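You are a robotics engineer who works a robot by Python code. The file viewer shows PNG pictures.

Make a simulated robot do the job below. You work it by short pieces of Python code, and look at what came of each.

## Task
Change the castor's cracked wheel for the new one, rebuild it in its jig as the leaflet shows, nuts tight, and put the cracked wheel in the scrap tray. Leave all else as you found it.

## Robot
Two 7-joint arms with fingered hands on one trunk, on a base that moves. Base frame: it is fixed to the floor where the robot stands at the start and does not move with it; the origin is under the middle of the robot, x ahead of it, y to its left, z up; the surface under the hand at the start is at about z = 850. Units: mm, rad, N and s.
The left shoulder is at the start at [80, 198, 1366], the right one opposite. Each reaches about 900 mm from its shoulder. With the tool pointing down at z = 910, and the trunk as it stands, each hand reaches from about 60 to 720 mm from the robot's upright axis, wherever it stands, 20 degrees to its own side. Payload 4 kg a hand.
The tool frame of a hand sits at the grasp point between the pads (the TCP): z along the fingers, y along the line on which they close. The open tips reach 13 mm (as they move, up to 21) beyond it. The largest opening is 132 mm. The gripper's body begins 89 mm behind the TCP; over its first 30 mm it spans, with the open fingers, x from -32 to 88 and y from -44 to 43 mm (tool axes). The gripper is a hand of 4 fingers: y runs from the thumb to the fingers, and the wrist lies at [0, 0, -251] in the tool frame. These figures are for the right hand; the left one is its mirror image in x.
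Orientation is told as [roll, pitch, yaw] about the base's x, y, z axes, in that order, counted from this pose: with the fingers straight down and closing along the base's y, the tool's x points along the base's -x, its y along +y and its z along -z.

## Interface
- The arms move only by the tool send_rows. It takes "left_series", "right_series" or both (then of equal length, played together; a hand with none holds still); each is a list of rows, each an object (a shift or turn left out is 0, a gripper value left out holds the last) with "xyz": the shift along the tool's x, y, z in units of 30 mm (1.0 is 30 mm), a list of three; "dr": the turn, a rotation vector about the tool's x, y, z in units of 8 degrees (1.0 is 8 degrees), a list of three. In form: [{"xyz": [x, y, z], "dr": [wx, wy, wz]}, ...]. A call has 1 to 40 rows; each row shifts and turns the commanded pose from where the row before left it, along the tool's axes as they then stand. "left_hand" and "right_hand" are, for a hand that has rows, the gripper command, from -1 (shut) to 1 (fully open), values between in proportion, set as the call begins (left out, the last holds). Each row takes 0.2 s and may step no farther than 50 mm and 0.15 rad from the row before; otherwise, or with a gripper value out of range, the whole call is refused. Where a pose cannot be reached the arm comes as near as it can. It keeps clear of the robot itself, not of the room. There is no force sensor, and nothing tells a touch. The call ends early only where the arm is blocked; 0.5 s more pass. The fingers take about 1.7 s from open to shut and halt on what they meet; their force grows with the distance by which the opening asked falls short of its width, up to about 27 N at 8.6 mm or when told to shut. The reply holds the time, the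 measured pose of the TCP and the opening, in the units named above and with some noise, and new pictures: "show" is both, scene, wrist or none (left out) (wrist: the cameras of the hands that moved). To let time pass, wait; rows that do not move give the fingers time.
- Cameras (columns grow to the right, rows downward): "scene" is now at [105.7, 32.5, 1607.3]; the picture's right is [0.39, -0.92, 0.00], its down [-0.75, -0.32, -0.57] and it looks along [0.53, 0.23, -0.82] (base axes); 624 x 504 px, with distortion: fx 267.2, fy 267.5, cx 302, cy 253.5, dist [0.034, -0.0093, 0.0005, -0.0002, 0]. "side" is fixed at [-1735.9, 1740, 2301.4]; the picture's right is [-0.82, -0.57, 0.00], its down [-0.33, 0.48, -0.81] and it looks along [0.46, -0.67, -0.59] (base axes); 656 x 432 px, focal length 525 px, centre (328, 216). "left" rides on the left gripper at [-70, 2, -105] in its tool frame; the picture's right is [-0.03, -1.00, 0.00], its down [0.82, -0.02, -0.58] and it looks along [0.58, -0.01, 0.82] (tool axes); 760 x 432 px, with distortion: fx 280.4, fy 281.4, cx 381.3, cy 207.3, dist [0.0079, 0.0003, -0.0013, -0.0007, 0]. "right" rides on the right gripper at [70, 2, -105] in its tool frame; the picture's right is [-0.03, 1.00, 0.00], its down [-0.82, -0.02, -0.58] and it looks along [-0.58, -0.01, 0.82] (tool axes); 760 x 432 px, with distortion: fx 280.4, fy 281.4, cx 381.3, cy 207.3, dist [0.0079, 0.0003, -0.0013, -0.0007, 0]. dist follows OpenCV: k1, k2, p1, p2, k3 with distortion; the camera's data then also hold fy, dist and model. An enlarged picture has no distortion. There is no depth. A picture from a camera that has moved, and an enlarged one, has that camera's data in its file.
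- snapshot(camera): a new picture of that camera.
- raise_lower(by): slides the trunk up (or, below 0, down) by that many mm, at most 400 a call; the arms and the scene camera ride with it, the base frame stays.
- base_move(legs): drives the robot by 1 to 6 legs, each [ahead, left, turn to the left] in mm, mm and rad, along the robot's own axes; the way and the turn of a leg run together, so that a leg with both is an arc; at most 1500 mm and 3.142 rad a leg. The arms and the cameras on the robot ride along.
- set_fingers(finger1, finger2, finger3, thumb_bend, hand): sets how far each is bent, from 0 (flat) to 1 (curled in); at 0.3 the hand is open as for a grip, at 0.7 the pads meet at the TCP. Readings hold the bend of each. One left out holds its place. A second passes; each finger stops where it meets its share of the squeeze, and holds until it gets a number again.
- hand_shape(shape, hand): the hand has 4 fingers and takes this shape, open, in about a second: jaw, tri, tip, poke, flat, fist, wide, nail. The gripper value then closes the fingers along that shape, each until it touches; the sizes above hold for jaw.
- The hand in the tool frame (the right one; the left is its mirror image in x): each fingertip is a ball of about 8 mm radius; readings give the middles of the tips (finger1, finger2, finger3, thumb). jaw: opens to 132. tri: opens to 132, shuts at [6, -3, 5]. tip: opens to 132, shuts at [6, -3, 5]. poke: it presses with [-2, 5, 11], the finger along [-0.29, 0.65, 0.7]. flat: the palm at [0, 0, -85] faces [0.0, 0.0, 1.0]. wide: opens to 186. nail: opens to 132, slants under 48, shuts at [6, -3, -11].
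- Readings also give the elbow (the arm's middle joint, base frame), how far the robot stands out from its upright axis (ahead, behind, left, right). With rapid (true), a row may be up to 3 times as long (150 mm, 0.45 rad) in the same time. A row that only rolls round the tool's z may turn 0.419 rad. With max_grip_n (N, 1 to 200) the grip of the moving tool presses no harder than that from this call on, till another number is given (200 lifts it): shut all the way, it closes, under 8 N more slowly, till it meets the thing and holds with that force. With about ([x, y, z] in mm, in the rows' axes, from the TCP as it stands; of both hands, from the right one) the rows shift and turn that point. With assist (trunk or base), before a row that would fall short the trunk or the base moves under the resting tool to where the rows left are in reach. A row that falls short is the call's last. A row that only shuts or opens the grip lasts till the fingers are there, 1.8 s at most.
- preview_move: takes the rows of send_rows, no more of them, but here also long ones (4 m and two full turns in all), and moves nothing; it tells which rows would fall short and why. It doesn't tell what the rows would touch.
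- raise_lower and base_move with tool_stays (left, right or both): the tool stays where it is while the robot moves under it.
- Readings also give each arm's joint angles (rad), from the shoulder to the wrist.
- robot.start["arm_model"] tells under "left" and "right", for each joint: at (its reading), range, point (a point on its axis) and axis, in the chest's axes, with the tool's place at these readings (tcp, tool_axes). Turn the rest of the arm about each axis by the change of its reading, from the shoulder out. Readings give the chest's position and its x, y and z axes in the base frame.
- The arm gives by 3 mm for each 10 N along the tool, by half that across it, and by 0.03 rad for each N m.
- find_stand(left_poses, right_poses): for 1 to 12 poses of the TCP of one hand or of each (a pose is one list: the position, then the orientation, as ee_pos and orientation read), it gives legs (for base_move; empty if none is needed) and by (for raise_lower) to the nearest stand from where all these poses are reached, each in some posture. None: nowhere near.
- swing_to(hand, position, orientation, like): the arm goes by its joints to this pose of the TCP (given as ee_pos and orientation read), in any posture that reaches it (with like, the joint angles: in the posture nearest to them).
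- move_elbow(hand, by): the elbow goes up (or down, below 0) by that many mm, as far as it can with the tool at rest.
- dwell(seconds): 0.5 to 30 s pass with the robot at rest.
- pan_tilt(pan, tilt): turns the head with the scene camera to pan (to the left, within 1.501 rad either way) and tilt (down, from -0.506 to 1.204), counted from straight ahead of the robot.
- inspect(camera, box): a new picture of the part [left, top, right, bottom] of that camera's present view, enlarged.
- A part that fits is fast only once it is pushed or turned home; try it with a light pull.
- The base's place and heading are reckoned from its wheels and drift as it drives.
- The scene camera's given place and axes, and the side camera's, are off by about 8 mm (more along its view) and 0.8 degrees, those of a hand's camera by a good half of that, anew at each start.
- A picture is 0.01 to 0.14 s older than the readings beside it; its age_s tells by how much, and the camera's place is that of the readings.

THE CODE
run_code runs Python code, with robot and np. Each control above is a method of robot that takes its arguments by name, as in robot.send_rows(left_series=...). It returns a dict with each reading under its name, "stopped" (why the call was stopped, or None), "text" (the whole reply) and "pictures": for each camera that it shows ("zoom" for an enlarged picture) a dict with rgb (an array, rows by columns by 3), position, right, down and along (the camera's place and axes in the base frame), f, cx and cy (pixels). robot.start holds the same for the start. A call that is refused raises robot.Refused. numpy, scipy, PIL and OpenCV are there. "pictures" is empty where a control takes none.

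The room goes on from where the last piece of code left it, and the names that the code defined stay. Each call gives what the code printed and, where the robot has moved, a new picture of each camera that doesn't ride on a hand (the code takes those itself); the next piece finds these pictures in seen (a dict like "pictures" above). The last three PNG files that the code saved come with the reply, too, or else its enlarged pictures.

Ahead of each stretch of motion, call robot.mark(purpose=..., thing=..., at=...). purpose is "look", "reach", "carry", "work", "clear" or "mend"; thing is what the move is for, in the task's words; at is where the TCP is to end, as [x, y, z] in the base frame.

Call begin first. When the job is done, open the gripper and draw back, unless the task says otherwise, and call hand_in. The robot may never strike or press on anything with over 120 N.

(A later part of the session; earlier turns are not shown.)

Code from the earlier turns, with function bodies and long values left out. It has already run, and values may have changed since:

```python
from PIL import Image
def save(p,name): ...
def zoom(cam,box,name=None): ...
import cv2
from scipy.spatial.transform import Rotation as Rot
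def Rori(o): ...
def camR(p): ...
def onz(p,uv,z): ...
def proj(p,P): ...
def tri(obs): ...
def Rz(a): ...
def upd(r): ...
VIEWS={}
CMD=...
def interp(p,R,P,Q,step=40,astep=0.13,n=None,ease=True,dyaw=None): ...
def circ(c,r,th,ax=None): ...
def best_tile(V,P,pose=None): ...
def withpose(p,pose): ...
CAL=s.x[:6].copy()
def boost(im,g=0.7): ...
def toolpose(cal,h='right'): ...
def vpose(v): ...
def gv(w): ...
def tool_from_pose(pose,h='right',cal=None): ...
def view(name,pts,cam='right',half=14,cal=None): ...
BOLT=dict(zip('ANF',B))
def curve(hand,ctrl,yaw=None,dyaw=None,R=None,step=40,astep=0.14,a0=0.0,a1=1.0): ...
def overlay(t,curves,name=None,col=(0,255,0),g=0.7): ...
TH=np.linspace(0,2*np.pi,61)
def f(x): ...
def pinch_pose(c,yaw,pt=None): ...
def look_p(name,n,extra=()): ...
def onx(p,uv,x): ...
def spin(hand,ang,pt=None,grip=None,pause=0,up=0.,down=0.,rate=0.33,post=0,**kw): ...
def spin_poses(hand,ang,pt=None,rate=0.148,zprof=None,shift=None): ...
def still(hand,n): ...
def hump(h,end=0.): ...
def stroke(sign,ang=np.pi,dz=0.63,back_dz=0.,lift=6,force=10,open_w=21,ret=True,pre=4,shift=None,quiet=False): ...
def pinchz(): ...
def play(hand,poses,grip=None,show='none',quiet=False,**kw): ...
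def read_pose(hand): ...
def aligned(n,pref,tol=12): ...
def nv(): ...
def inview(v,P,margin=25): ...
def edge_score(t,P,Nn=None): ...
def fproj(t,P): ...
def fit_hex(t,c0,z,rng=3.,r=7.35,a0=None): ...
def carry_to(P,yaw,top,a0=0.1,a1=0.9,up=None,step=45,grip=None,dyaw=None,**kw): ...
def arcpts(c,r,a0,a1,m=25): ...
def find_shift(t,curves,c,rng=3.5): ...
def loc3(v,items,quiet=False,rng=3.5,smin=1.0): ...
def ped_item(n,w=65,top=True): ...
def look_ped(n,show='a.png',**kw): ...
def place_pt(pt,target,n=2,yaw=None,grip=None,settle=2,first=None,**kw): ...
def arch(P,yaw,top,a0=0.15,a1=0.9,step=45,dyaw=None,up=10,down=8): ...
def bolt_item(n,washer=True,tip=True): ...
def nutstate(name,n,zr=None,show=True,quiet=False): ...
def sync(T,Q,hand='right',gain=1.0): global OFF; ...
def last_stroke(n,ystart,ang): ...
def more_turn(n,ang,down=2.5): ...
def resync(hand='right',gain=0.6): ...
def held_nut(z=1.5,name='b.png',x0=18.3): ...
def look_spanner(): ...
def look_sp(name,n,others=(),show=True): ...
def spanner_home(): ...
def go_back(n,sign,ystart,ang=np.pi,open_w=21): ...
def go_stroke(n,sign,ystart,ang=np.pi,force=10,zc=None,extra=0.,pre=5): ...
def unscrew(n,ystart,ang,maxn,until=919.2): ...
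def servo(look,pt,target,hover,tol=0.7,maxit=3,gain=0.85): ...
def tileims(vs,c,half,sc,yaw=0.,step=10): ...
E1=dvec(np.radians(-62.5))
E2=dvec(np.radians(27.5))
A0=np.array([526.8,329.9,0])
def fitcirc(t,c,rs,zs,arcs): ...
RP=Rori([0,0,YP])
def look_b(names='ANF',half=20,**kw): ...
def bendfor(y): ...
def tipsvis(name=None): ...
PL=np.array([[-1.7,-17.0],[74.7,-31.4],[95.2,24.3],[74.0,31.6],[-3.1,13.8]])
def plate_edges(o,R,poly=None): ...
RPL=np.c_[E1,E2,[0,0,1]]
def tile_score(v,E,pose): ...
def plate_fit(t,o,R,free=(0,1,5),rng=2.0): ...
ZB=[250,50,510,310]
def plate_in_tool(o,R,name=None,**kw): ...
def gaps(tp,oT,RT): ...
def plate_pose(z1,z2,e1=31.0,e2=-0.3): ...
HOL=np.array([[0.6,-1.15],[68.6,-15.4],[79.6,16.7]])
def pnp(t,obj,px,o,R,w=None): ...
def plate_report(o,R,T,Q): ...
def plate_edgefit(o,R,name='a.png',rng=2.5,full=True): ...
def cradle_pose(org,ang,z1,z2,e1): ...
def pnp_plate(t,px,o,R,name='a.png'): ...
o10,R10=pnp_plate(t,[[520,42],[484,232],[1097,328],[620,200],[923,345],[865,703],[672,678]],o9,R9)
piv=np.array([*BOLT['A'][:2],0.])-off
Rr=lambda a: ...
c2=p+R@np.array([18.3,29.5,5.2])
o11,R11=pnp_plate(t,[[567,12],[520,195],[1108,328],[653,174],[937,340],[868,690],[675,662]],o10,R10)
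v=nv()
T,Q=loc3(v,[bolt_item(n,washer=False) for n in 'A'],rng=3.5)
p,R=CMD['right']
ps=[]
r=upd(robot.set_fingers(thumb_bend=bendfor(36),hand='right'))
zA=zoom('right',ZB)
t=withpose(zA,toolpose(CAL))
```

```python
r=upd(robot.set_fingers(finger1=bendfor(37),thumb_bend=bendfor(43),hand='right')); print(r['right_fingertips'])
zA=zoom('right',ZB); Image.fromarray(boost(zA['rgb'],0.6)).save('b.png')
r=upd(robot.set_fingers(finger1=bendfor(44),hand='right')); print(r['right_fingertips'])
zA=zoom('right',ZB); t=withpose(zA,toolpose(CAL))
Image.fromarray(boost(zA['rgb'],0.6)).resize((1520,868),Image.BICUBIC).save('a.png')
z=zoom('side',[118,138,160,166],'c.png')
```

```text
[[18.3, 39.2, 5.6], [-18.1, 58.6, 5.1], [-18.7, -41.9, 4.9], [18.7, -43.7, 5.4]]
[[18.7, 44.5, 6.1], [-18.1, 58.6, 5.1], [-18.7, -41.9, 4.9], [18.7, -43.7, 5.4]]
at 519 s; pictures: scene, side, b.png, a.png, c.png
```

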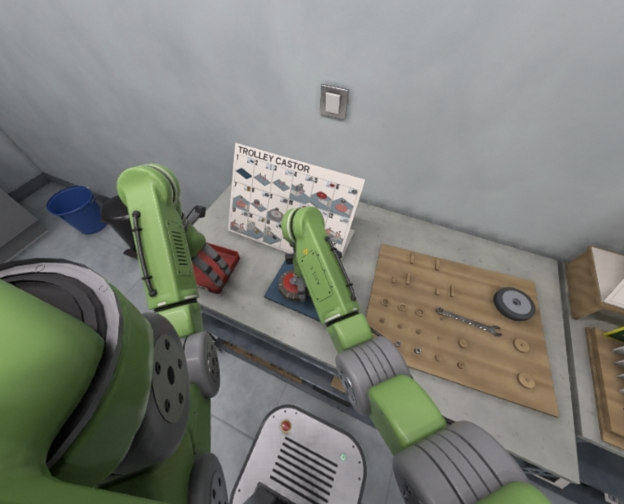

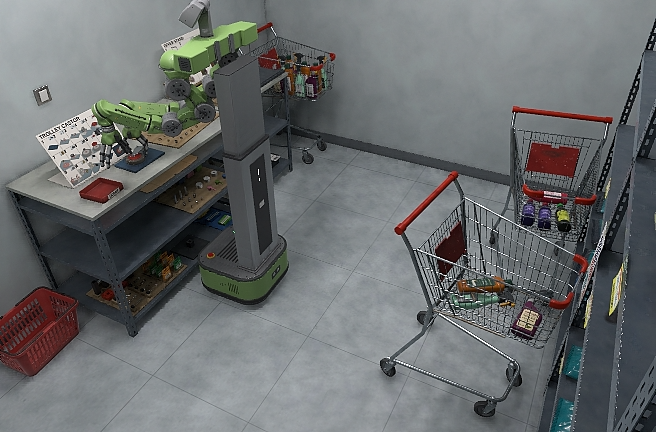

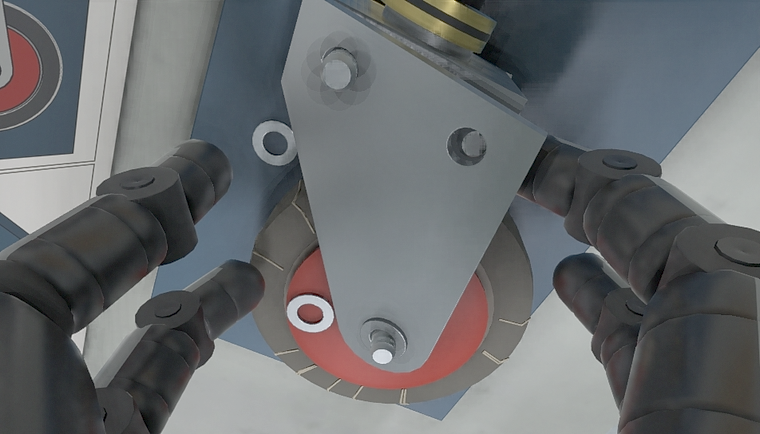

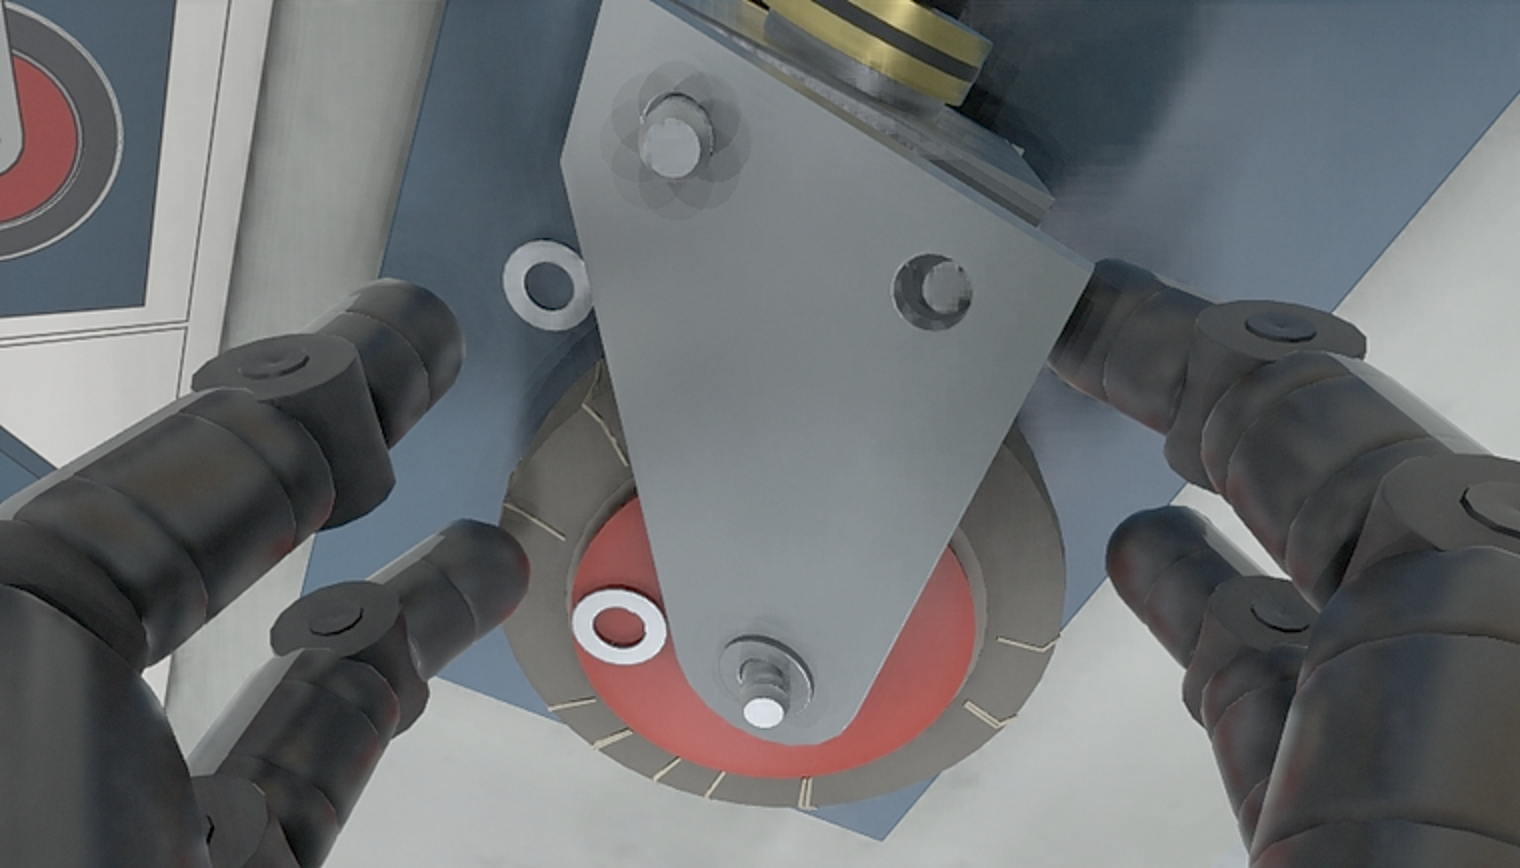

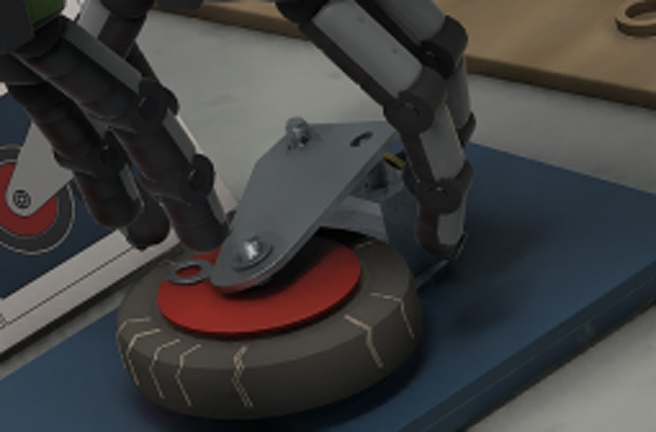

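```python
o12,R12=pnp_plate(t,[[606,-14],[560,162],[1094,272],[678,125],[932,292],[862,712],[680,660]],o11,R11)
v=nv(); view(v,[BOLT['A'],BOLT['F'],A0+[0,0,864]+48*E1+36*E2,A0+[0,0,902]+3*E1+27*E2],half=22); T,Q=loc3(v,[bolt_item(n,washer=False) for n in 'AF'],rng=3.5); vW=v
plate_report(o12,R12,T,Q)
oW=T+Q@o12; RW=Q@R12
print('corners home',(oW+np.c_[PL,np.zeros(5)]@RW.T-A0)@RPL)
tt=withpose(zA,vpose(v)); print('W2',onz(tt,np.array([549,285])/2,865.6),'W1',onz(tt,np.array([619,627])/2,902.6))
```

```text
[[1.8, -6.5], [1.3, 1.7], [-1.2, -1.0], [-2.0, 7.1], [-0.2, -0.3], [0.1, -0.6], [1.0, -1.0]]
w167 TCP [548.28 298.07 916.97] off [-0.48  0.51 -0.56] bias [ 1.21 -3.47  0.06] res [('bA', 2.8, [-1.8, 0.6]), ('bF', 2.2, [3.2, -1.0])]
plate origin [ -0.63  -0.19 907.94] axes in home frame
 [[ 0.99  0.01 -0.1 ]
 [ 0.02  0.95  0.3 ]
 [ 0.1  -0.3   0.95]]
tips in plate frame
 [[ 62.22 -35.13 -16.08]
 [ 27.09 -52.63 -19.75]
 [ 16.64  40.44  16.73]
 [ 53.61  46.41  16.42]]
tips in home frame
 [[ 62.65 -37.02 909.59]
 [ 27.95 -55.65 907.86]
 [ 14.5   43.8  913.25]
 [ 51.34  50.29 914.87]]
bolt tips in plate frame
 [[  2.1   -3.89  10.73]
 [ 69.36 -17.43  -0.74]
 [ 81.34  13.23   7.77]]
corners home [[ -2.45 -16.43 912.91]
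 [ 73.43 -28.32 924.97]
 [ 94.24  25.27 910.19]
 [ 73.21  31.71 905.84]
 [ -3.61  12.89 903.45]]
W2 [586.25 312.05 865.6 ] W1 [548.21 341.58 902.6 ]
at 519 s; pictures: a.png
```

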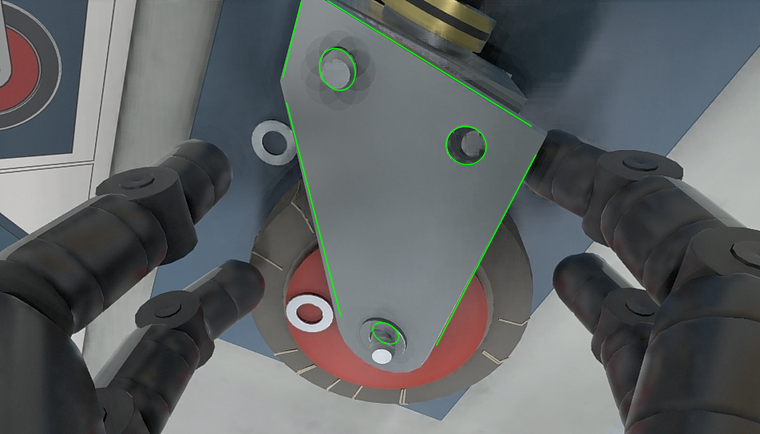

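```python
robot.mark(purpose='mend',thing='top plate',at=[544.,297.,904.])
r=upd(robot.set_fingers(finger1=bendfor(49),finger2=bendfor(62),finger3=bendfor(62),hand='right'))
sync(T,Q,gain=0.7)
P,R=cradle_pose(A0,np.radians(-62.5),899.3,899.3,19.5)
ps=interp(*CMD['right'],P,R,n=4)
r=play('right',ps+[ps[-1]]*2,max_grip_n=6)
zA=zoom('right',ZB); Image.fromarray(boost(zA['rgb'],0.6)).save('b.png')
r=upd(robot.set_fingers(thumb_bend=bendfor(31),hand='right')); print(r['right_fingertips'],r['right_ee_pos'])
zA=zoom('right',ZB); t=withpose(zA,toolpose(CAL))
Image.fromarray(boost(zA['rgb'],0.6)).save('a.png')
z=zoom('side',[118,138,160,166],'c.png')
```

```text
t 521.6 r [543.7 296.5 904.8] err [-0.6  0.2  0.3] rot [-0.  2.  3.] w 77.2 j7 -0.367  
[[17.7, 49.0, 6.0], [-17.5, 61.9, 5.1], [-18.4, -61.8, 6.6], [18.4, -30.4, 5.1]] [542.6, 298.8, 905.2]
at 523 s; pictures: scene, side, b.png, a.png, c.png
```

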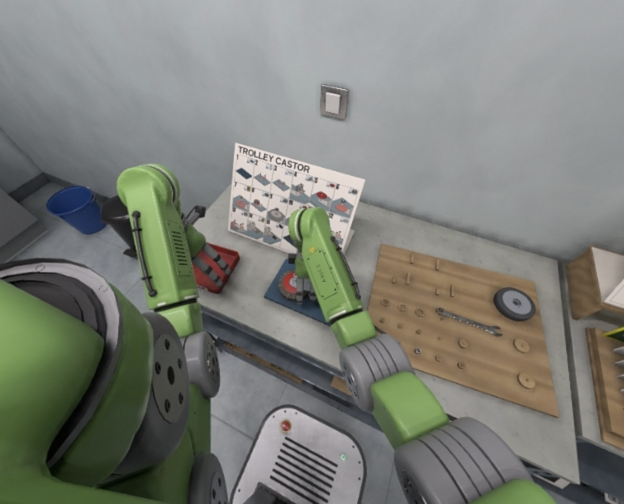

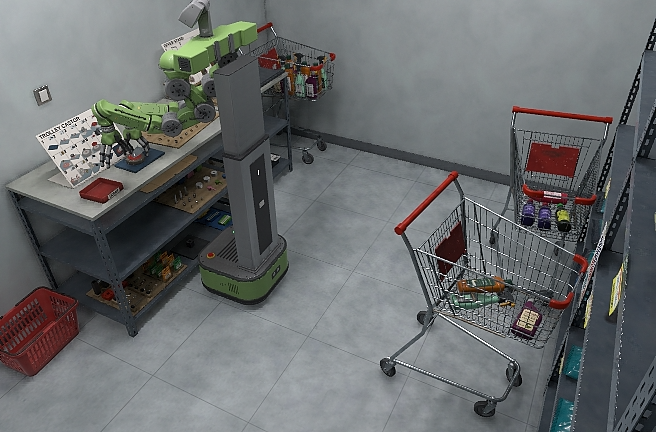

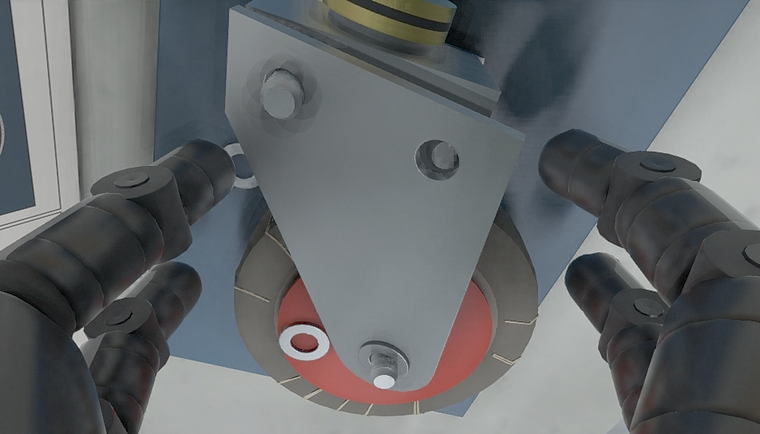

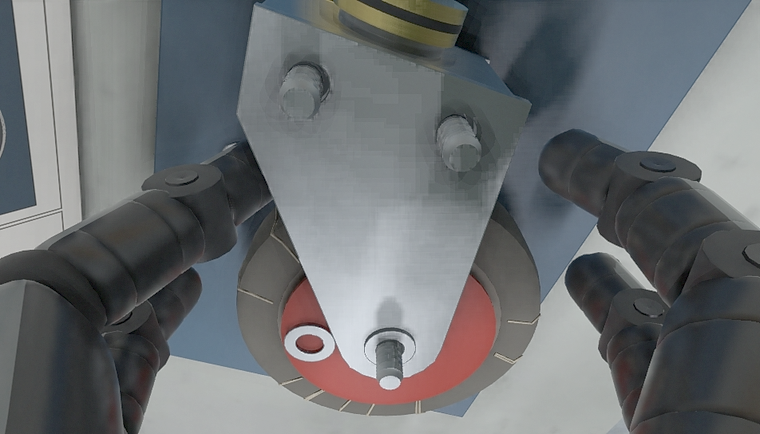

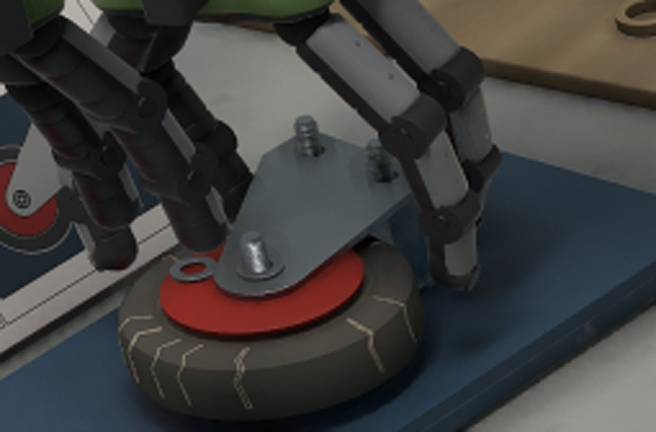

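```python
robot.mark(purpose='reach',thing='top plate',at=[550.,286.,905.])
r=upd(robot.set_fingers(thumb_bend=bendfor(45),finger1=bendfor(45),hand='right'))
P,R=cradle_pose(A0-0.5*E2,np.radians(-62.5),907.3,893.8,31.0)
ps=interp(*CMD['right'],P,R,n=5)
r=play('right',ps+[ps[-1]]*4,max_grip_n=12)
v=nv(); view(v,[BOLT[n] for n in 'ANF'],half=20); T,Q=loc3(v,[bolt_item('A'),bolt_item('N',washer=False),bolt_item('F',washer=False)],rng=4.5); print(T-P,Rot.from_matrix(Q@R.T).as_rotvec())
oT,RT,s=plate_in_tool(Q.T@(A0+[0,0,905.7]-T),Q.T@RPL,'a.png')
print(s); plate_report(oT,RT,T,Q)
z=zoom('side',[118,138,160,166],'c.png')
```

```text
t 526.1 r [548.9 284.7 905.9] err [-0.5 -0.7  0.5] rot [ 2. -3.  5.] w 76.3 j7 -0.419  
w168 TCP [550.39 284.37 906.3 ] off [ 0.98 -1.01  0.91] bias [ 1.25 -3.48 -1.14] res [('bA', 2.3, [0.6, 3.4]), ('bN', 1.9, [-1.1, -0.6]), ('bF', 2.0, [0.4, -1.8])]
[ 0.98 -1.01  0.91] [ 0. -0.  0.]
3.041632028695518
plate origin [ -0.28   0.02 905.7 ] axes in home frame
 [[ 1. -0. -0.]
 [ 0.  1.  0.]
 [-0.  0.  1.]]
tips in plate frame
 [[ 65.85 -46.58 -11.58]
 [ 33.59 -62.13   2.12]
 [ 31.83  61.57   1.51]
 [ 65.48  45.81 -10.67]]
tips in home frame
 [[ 65.62 -46.5  894.12]
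 [ 33.38 -62.07 907.82]
 [ 31.5   61.62 907.21]
 [ 65.16  45.9  895.03]]
bolt tips in plate frame
 [[  0.6   -0.63  13.8 ]
 [ 68.56 -15.44  13.8 ]
 [ 79.86  16.62  13.8 ]]
at 526 s; pictures: scene, side, a.png, c.png
```

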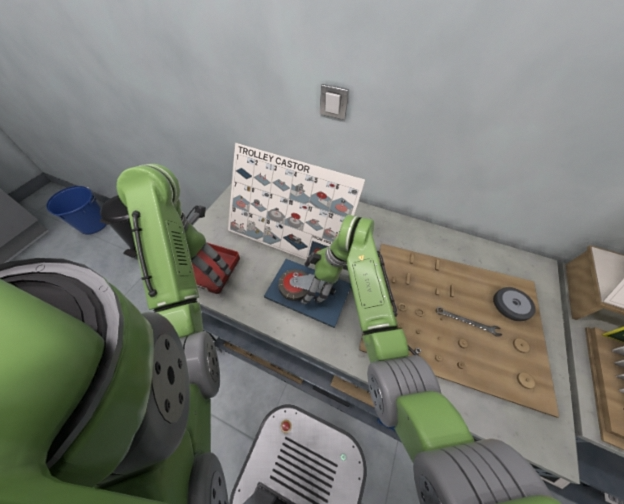

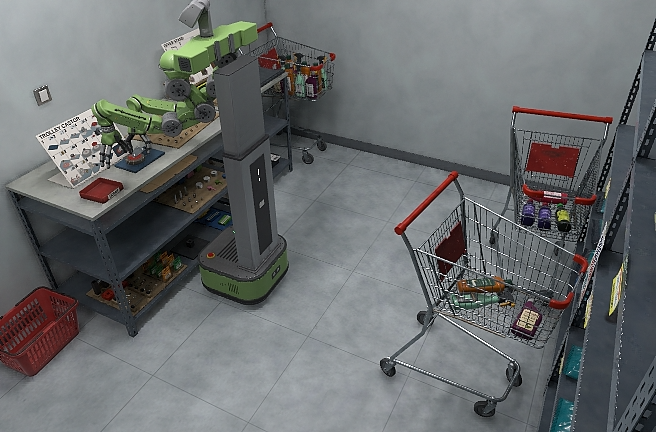

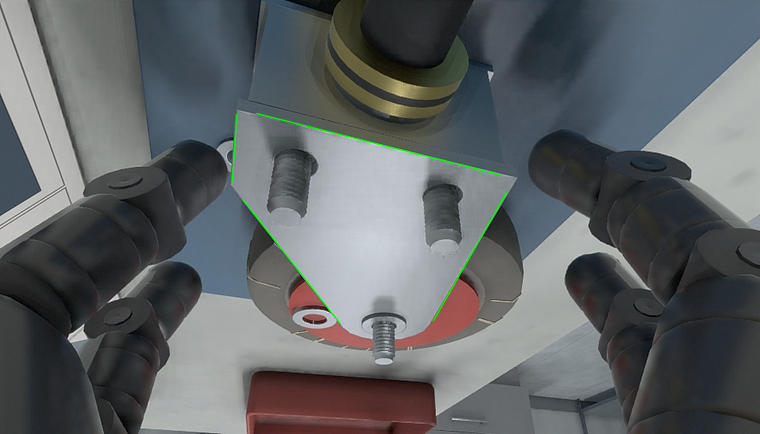

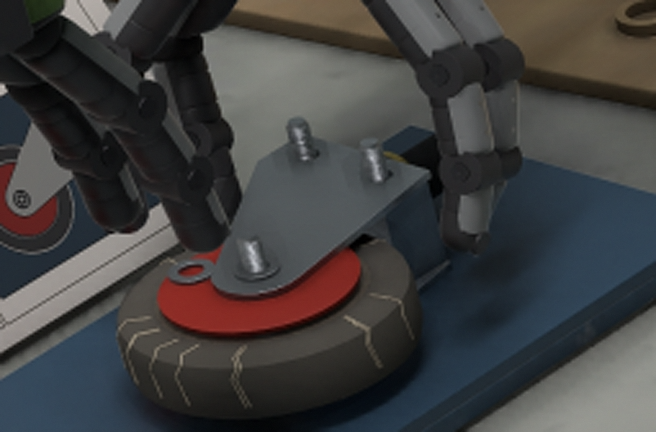

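```python
r=upd(robot.set_fingers(finger1=bendfor(33.0),thumb_bend=bendfor(33.6),finger2=bendfor(37),finger3=bendfor(37),hand='right')); print(r['right_fingertips'],r['right_ee_pos'])
zA=zoom('right',ZB); Image.fromarray(boost(zA['rgb'],0.6)).save('b.png')
p0,R0c=[a.copy() for a in CMD['right']]
CP=np.array([18.3,0,5.2-9.3]); cp0=p0+R0c@CP; z1=(p0+R0c@np.array([-18.3,0,5.2]))[2]
def lift_pose(h):
    c=cp0+[0,0,h]-E1*h*h/(2*82.)
    from scipy.optimize import brentq
    f=lambda th:(c+RP@Rot.from_rotvec([0,-th,0]).as_matrix()@(np.array([-18.3,0,5.2])-CP))[2]-z1
    th=brentq(f,-0.3,0.6); R=RP@Rot.from_rotvec([0,-th,0]).as_matrix(); return c-R@CP,R
robot.mark(purpose='carry',thing='top plate',at=lift_pose(13.5)[0].tolist())
ps=[lift_pose(h) for h in (0.7,2.0,3.6,5.2,6.5,7.0,7.0)]
r=play('right',ps); print(r['right_fingertips'])
zA=zoom('right',ZB); t=withpose(zA,toolpose(CAL)); Image.fromarray(boost(zA['rgb'],0.6)).save('a.png')
z=zoom('side',[118,138,160,166],'c.png')
```

```text
[[17.5, 35.1, 5.2], [-16.8, 43.7, 6.5], [-17.6, -42.5, 6.9], [18.1, -32.6, 4.8]] [548.7, 287.1, 906.6]
t 529.3 r [550.3 287.4 909.7] err [1.1 1.6 0.8] rot [ 1. -0.  6.] w 52.2 j7 -0.419  
[[17.5, 32.6, 5.5], [-18.3, 37.9, 4.9], [-17.8, -38.0, 5.2], [18.1, -34.3, 4.7]]
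at 529 s; pictures: scene, side, b.png, a.png, c.png
```

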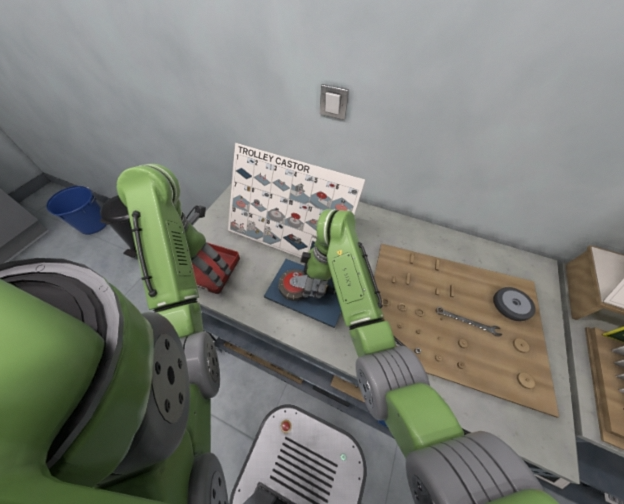

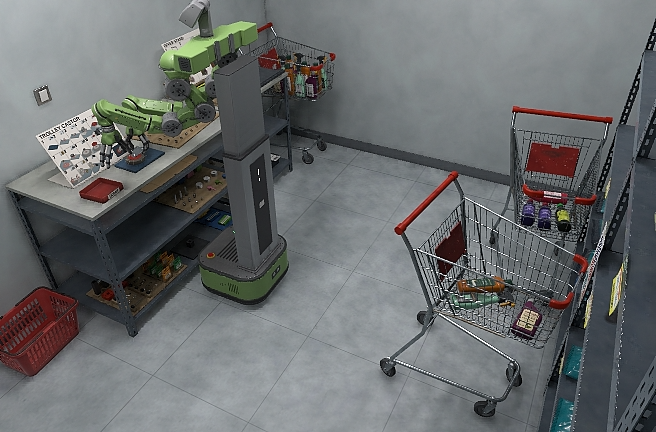

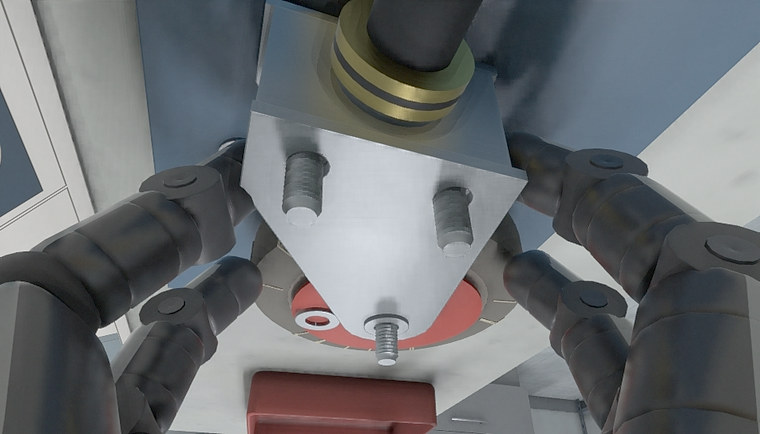

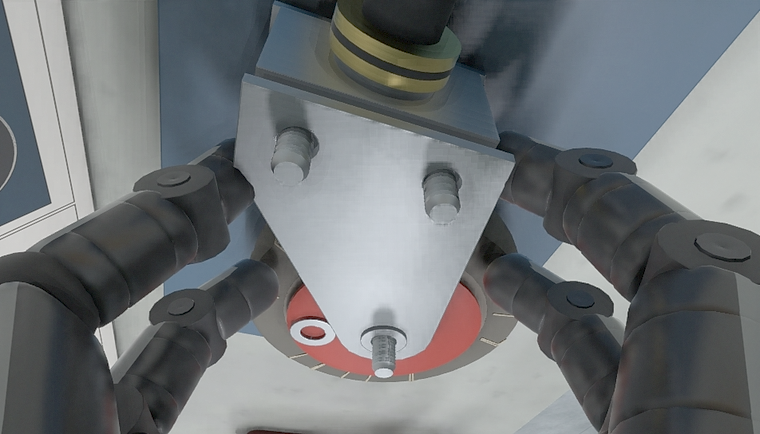

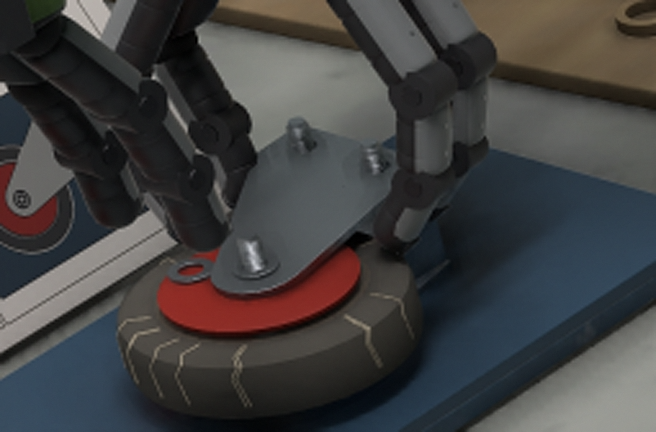

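```python
def look_bolts(names='ANF',wash=''):
    v=nv(); view(v,[BOLT[n] for n in names],half=20); T,Q=loc3(v,[bolt_item(n,washer=n in wash) for n in names],rng=4.0); return v,T,Q
v,T,Q=look_bolts()
def plate_guess(T,Q,h):
    Rw=RPL@Rot.from_rotvec([0,-np.arcsin(h/81.),0]).as_matrix(); ow=A0+[0,0,905.7]+[0,0,h*13/81.]
    return Q.T@(ow-T),Q.T@Rw
o13,R13=plate_edgefit(*plate_guess(T,Q,4.5),rng=1.5); plate_report(o13,R13,T,Q)
```

```text
w169 TCP [549.91 285.49 909.6 ] off [ 0.74 -0.36  0.69] bias [ 1.55 -3.7  -0.56] res [('bA', 2.8, [-0.4, 1.3]), ('bN', 2.2, [-0.3, -0.4]), ('bF', 2.0, [0.7, -1.1])]
score 2.64
plate origin [  0.61   0.24 906.84] axes in home frame
 [[ 1.    0.01 -0.05]
 [-0.01  1.   -0.01]
 [ 0.05  0.01  1.  ]]
tips in plate frame
 [[ 65.58 -32.25  -9.37]
 [ 31.12 -37.97   0.11]
 [ 30.46  37.92  -0.89]
 [ 65.41  34.65  -9.26]]
tips in home frame
 [[ 66.34 -32.5  900.73]
 [ 31.36 -38.01 908.24]
 [ 31.39  37.89 908.05]
 [ 66.73  34.4  901.57]]
bolt tips in plate frame
 [[  0.41  -0.71  12.66]
 [ 68.42 -14.88   9.09]
 [ 79.37  17.29   8.13]]
at 529 s; pictures: a.png
```

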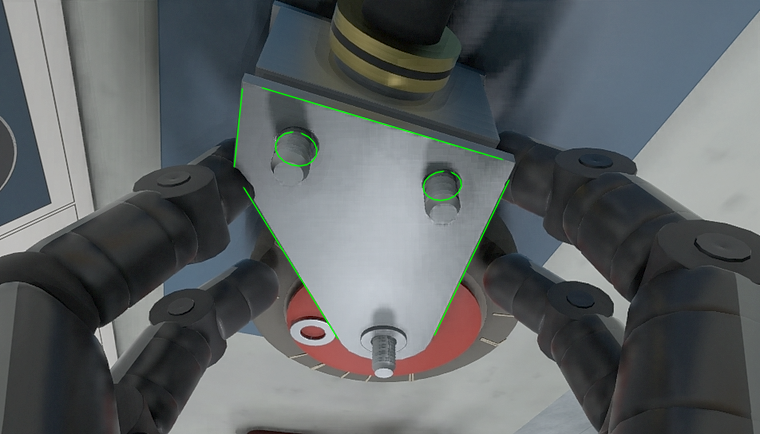

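```python
ps=[lift_pose(h) for h in (7.8,9.4,11.3,13.2,14.8,15.6,15.6)]
r=play('right',ps); print(r['right_fingertips'])
v,T,Q=look_bolts()
o14,R14=plate_edgefit(*plate_guess(T,Q,12.5),rng=1.8); plate_report(o14,R14,T,Q)
z=zoom('side',[118,138,160,166],'c.png')
```

```text
t 531.4 r [548.5 285.8 913.4] err [-0.4 -0.5  0.2] rot [-0. -5.  8.] w 60.0 j7 -0.419  
[[17.5, 38.8, 5.6], [-18.3, 37.9, 4.9], [-17.8, -38.0, 5.2], [18.7, -37.2, 6.0]]
w170 TCP [549.35 286.38 913.6 ] off [0.44 0.03 0.38] bias [ 1.99 -2.29  0.18] res [('bA', 2.8, [-0.8, 0.2]), ('bN', 1.9, [1.5, -3.8]), ('bF', 1.8, [-0.6, 1.3])]
score 2.29
plate origin [  1.06   1.19 902.36] axes in home frame
 [[ 1.    0.02 -0.1 ]
 [-0.02  1.   -0.05]
 [ 0.1   0.05  0.99]]
tips in plate frame
 [[ 67.17 -38.31   1.78]
 [ 31.44 -38.37   4.31]
 [ 29.66  37.43   0.75]
 [ 66.08  37.6   -1.93]]
tips in home frame
 [[ 66.98 -38.77 908.62]
 [ 31.18 -38.08 907.74]
 [ 31.23  37.82 907.77]
 [ 67.74  37.24 908.58]]
bolt tips in plate frame
 [[  0.94  -0.97  17.2 ]
 [ 68.95 -14.37  11.36]
 [ 79.38  17.88   8.76]]
at 532 s; pictures: scene, side, a.png, c.png
```

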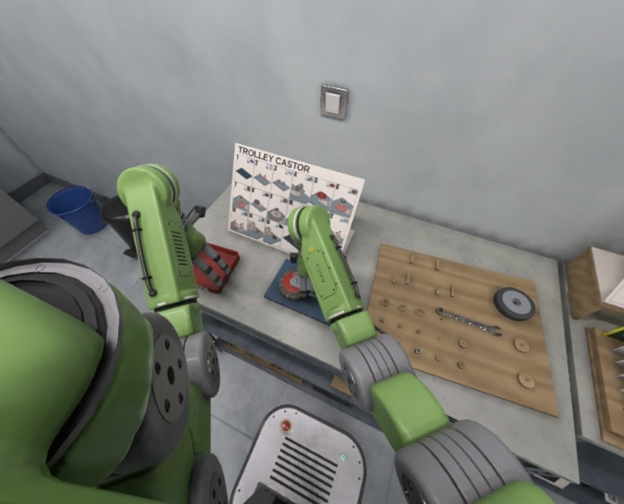

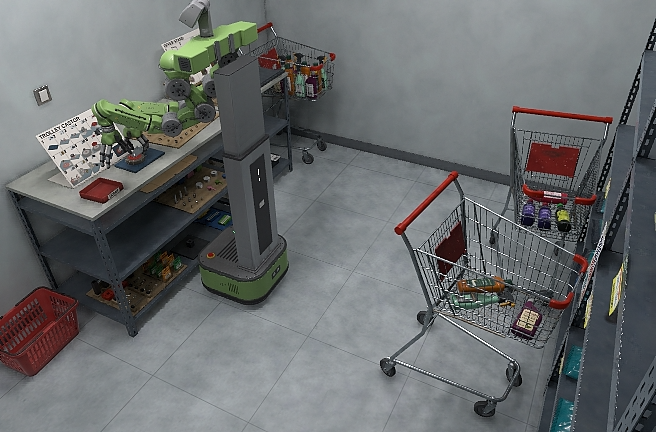

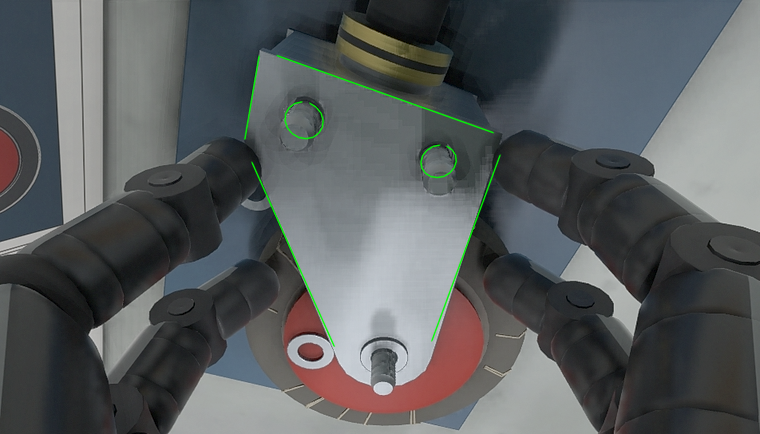

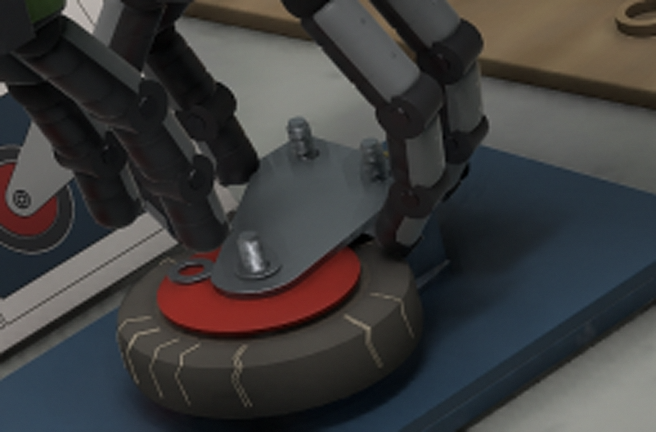

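```python
V=VIEWS['w153']; full=V['full']; pose=vpose('w153'); T_,Q_=tool_from_pose(pose); ims=[]
for tp in V['read']['right_fingertips']:
    Pw=T_+Q_@np.array(tp); t=best_tile(V,Pw,pose); uv=proj(t,Pw); sc=t['f']/((Pw-t['position'])@camR(t)[:,2]); m=int(16*sc)
    im=cv2.getRectSubPix(np.asarray(t['rgb']),(2*m,2*m),(float(uv[0]),float(uv[1]))); ims.append(cv2.resize(boost(im,0.5),(480,480),interpolation=cv2.INTER_CUBIC)); print(tp,uv,sc)
Image.fromarray(np.vstack([np.hstack(ims[:2]),np.hstack(ims[2:])])).save('a.png')
z=zoom('side',[112,142,130,154]); Image.fromarray(boost(z['rgb'],0.6)).save('b.png')
z=zoom('left',[170,115,297,187]); Image.fromarray(boost(z['rgb'],0.5)).save('c.png')
print([k for k in robot.start.keys()]); print(robot.start['text'][:3000])
```

```text
[18.0, 37.9, -2.1] [562.62 206.91] 11.025790855932167
[-18.8, 38.2, -1.4] [510.76 305.72] 10.446061470012438
[-17.4, -38.9, -2.5] [210.32 307.04] 10.499250450593962
[19.2, -38.9, -0.9] [151.76 198.39] 10.932211418348139
['stopped', 'text', 'time_s', 'left_ee_pos', 'left_orientation', 'left_grip_width', 'left_shape', 'left_bend', 'left_fingertips', 'left_joint angles', 'left_elbow', 'right_ee_pos', 'right_orientation', 'right_grip_width', 'right_shape', 'right_bend', 'right_fingertips', 'right_joint angles', 'right_elbow', 'trunk travel left (down, up)', 'robot x, y, heading', 'stands out', 'chest position', 'chest axes', 'head pan, tilt', 'pictures', 'arm_model']
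time_s: 0.0
left_ee_pos: [346.3, 423.6, 1032.3]
left_orientation: [-0.002, 0.001, 0.0]
left_grip_width: 132.0
left_shape: jaw
left_bend: [0.3, 0.3, 0.3, 0.3]
left_fingertips: [[-18.1, 73.6, 4.3], [17.5, 73.8, 5.1], [18.2, -74.6, 5.0], [-17.8, -74.9, 5.3]]
left_joint angles: [0.709, -0.649, 1.663, 1.045, 1.848, 2.861, 2.71]
left_elbow: [126.3, 237.0, 1174.5]
right_ee_pos: [635.8, -13.6, 1094.5]
right_orientation: [-0.001, 0.0, 0.002]
right_grip_width: 132.2
right_shape: jaw
right_bend: [0.3, 0.3, 0.3, 0.3]
right_fingertips: [[18.6, 74.2, 5.0], [-17.6, 73.9, 5.0], [-17.9, -74.2, 5.4], [18.1, -74.1, 5.2]]
right_joint angles: [-0.321, 0.812, 0.501, 0.723, 1.934, 2.765, 0.684]
right_elbow: [358.5, -105.1, 1242.2]
trunk travel left (down, up): [-775.0, 65.0]
robot x, y, heading: [-2.7, 4.2, 0.001]
stands out: [697.0, 275.0, 507.0, 282.0]
chest position: [1.3, 1.4, 1365.0]
chest axes: [[1.0, 0.0, -0.0024], [0.0, 1.0, -0.001], [0.0024, 0.001, 1.0]]
head pan, tilt: [0.405, 0.958]
at 532 s; pictures: a.png, b.png, c.png
```

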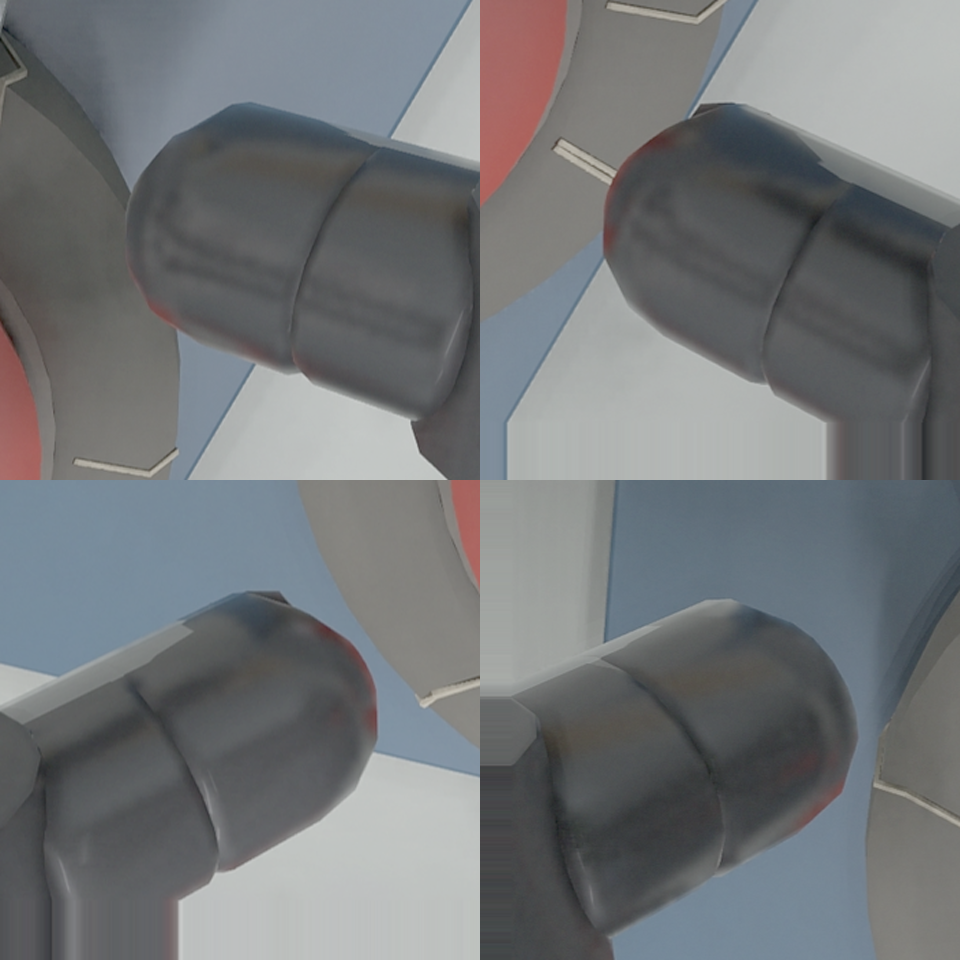

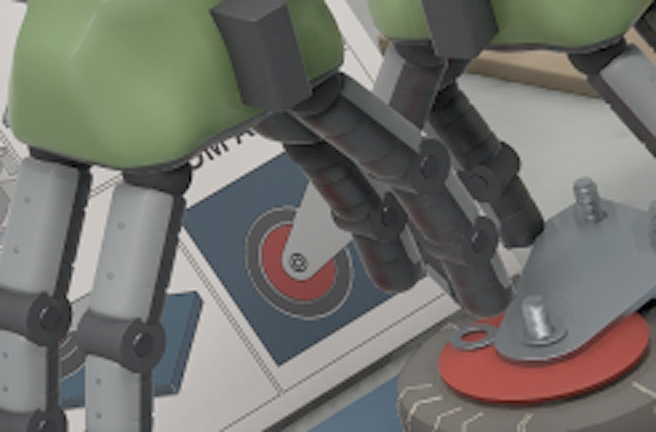

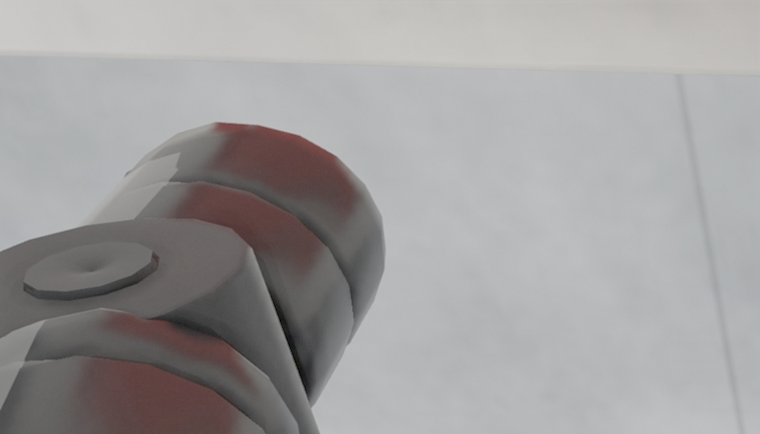

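```python
tt=best_tile(VIEWS[v],BOLT['A'],vpose(v)); 
zA=zoom('right',[320,230,400,290]); tt=withpose(zA,vpose(v))
def washer_fit(t,c,ax=(0,0,1),rng=3.0,name=None):
    cv=[circ(c,7.95,TH,ax),circ(c,4.4,TH,ax)]; uv,s=find_shift(t,cv,np.array(c,float),rng); P=onz(t,uv,c[2])
    if name: overlay(t,[circ(P,7.95,TH,ax),circ(P,4.4,TH,ax)],name)
    return P,s
W1,s=washer_fit(tt,[548.2,341.6,902.8],ax=(0.09,0.05,1),name='b.png'); print(W1,s,(W1-A0)@RPL)
sync(T,Q,gain=0.7); p,R=CMD['right']
robot.mark(purpose='mend',thing='washer on the red disc',at=[562.,353.,905.])
r=play('right',[(p+[0,0,8],R),(p+[0,0,20],R),(p+[0,0,28],R)],quiet=True)
upd(robot.hand_shape(shape='nail',hand='right'))
YW=np.radians(38.3); RW1=Rori([0,0,YW]); PN=np.array([18.3,0,0.])
H=W1+[0,0,20]-RW1@PN
ps=curve('right',[H+[0,0,16],H],yaw=YW,step=30,a0=0,a1=0.9)
r=play('right',ps+[ps[-1]]*3,grip=gv(12),max_grip_n=20); print(r['right_fingertips'],r['right_bend'])
v,T,Q=look_bolts('A',wash='A'); print(T-H)
save(VIEWS[v]['full'],'a.png')
z=zoom('right',[315,115,455,235]); Image.fromarray(boost(z['rgb'],0.55)).save('c.png')
```

```text
[548.32 341.54 902.8 ] 2.277302171063984 [ -0.39  24.47 902.8 ]
t 536.8 r [562.  353.4 924.3] err [-0.7  0.5  1.5] rot [ 2.  0. -2.] w 11.7 j7 1.192  
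[[18.9, 13.0, -10.8], [-18.2, 14.2, -10.7], [-18.3, -13.9, -10.5], [18.5, -13.3, -11.4]] [0.72, 0.72, 0.72, 0.56]
w171 TCP [562.29 352.71 923.16] off [-0.4  -0.17  0.36] bias [-0.44 -2.13 -1.01] res [('bA', 2.5, [0.1, -0.3])]
[-0.4  -0.17  0.36]
at 537 s; pictures: scene, side, b.png, a.png, c.png
```

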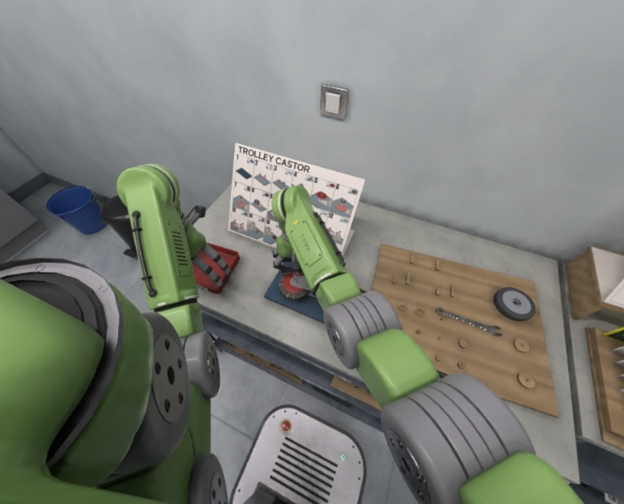

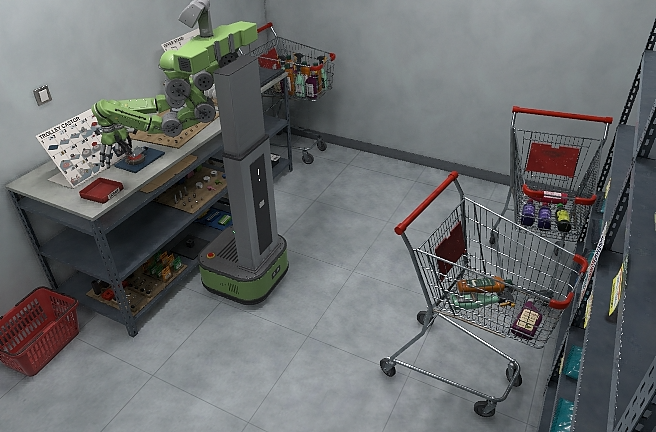

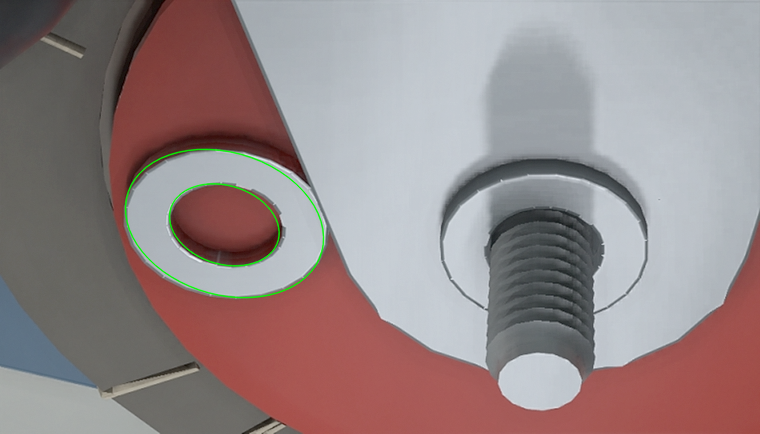

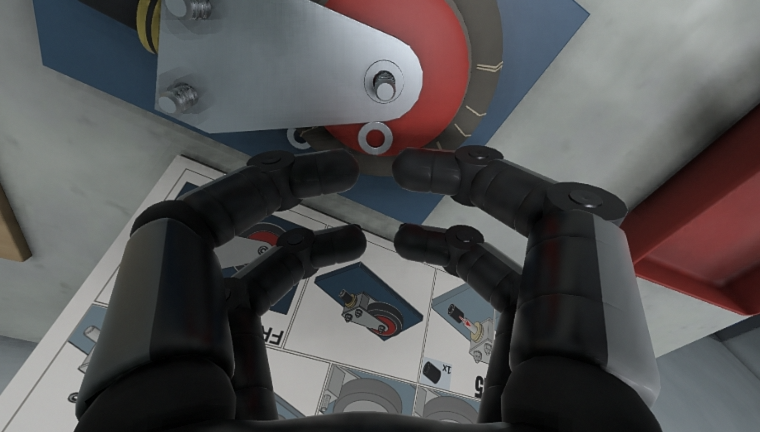

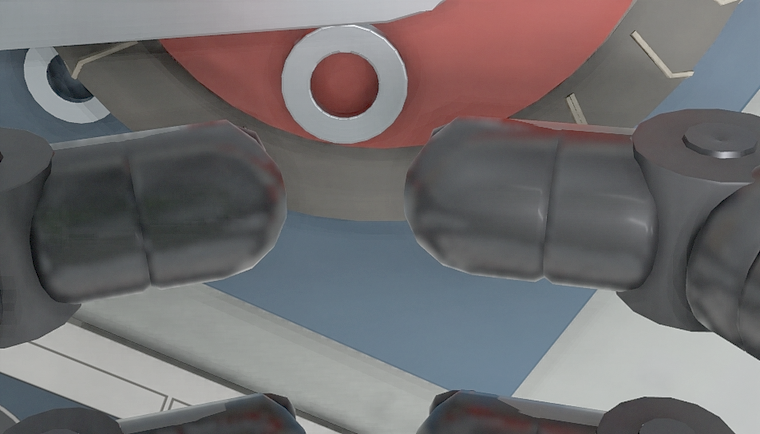

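```python
z2=zoom('right',[340,110,410,165]); t2=withpose(z2,vpose(v))
W1b,s=washer_fit(t2,W1,ax=(0.09,0.05,1),name='b.png'); print(W1b,s)
W1,res=tri([(tt,proj(tt,W1)),(t2,proj(t2,W1b))]); print(W1,res)
sync(T,Q,gain=0.8)
tgt=W1-RW1@PN; tgt[2]=W1[2]-1.6-2.0
robot.mark(purpose='reach',thing='washer on the red disc',at=tgt.tolist())
ps=interp(*CMD['right'],tgt+[0,0,4],RW1,n=4)
r=play('right',ps+[ps[-1]]*2,grip=gv(16.5)); print(r['right_fingertips'])
v,T,Q=look_bolts('A',wash='A'); print(T-tgt)
z=zoom('right',[325,125,440,205]); t3=withpose(z,toolpose(CAL)); wt,s=washer_fit(t3,Q.T@(W1-T),ax=Q.T@np.array([0.09,0.05,1]),name='a.png'); print('washer in tool',wt,Q.T@(W1-T),s)
```

```text
[548.64 340.68 902.8 ] 2.1466117676669527
[548.44 340.57 903.69] [0.12 0.12]
t 538.6 r [563.9 353.6 905.1] err [1.1 1.7 1. ] rot [ 4.  3. -0.] w 15.3 j7 1.241  
[[18.5, 15.9, -10.8], [-18.5, 16.4, -10.8], [-18.7, -15.9, -10.7], [18.8, -16.7, -10.5]]
w172 TCP [563.42 351.63 904.16] off [ 0.61 -0.28  0.07] bias [ 1.3  -2.01 -0.5 ] res [('bA', 2.4, [-0.2, 0.1])]
[ 0.61 -0.28  4.07]
washer in tool [18.92  0.5   0.45] [18.61  0.55  0.45] 2.3847428148230194
at 539 s; pictures: scene, side, b.png, a.png
```

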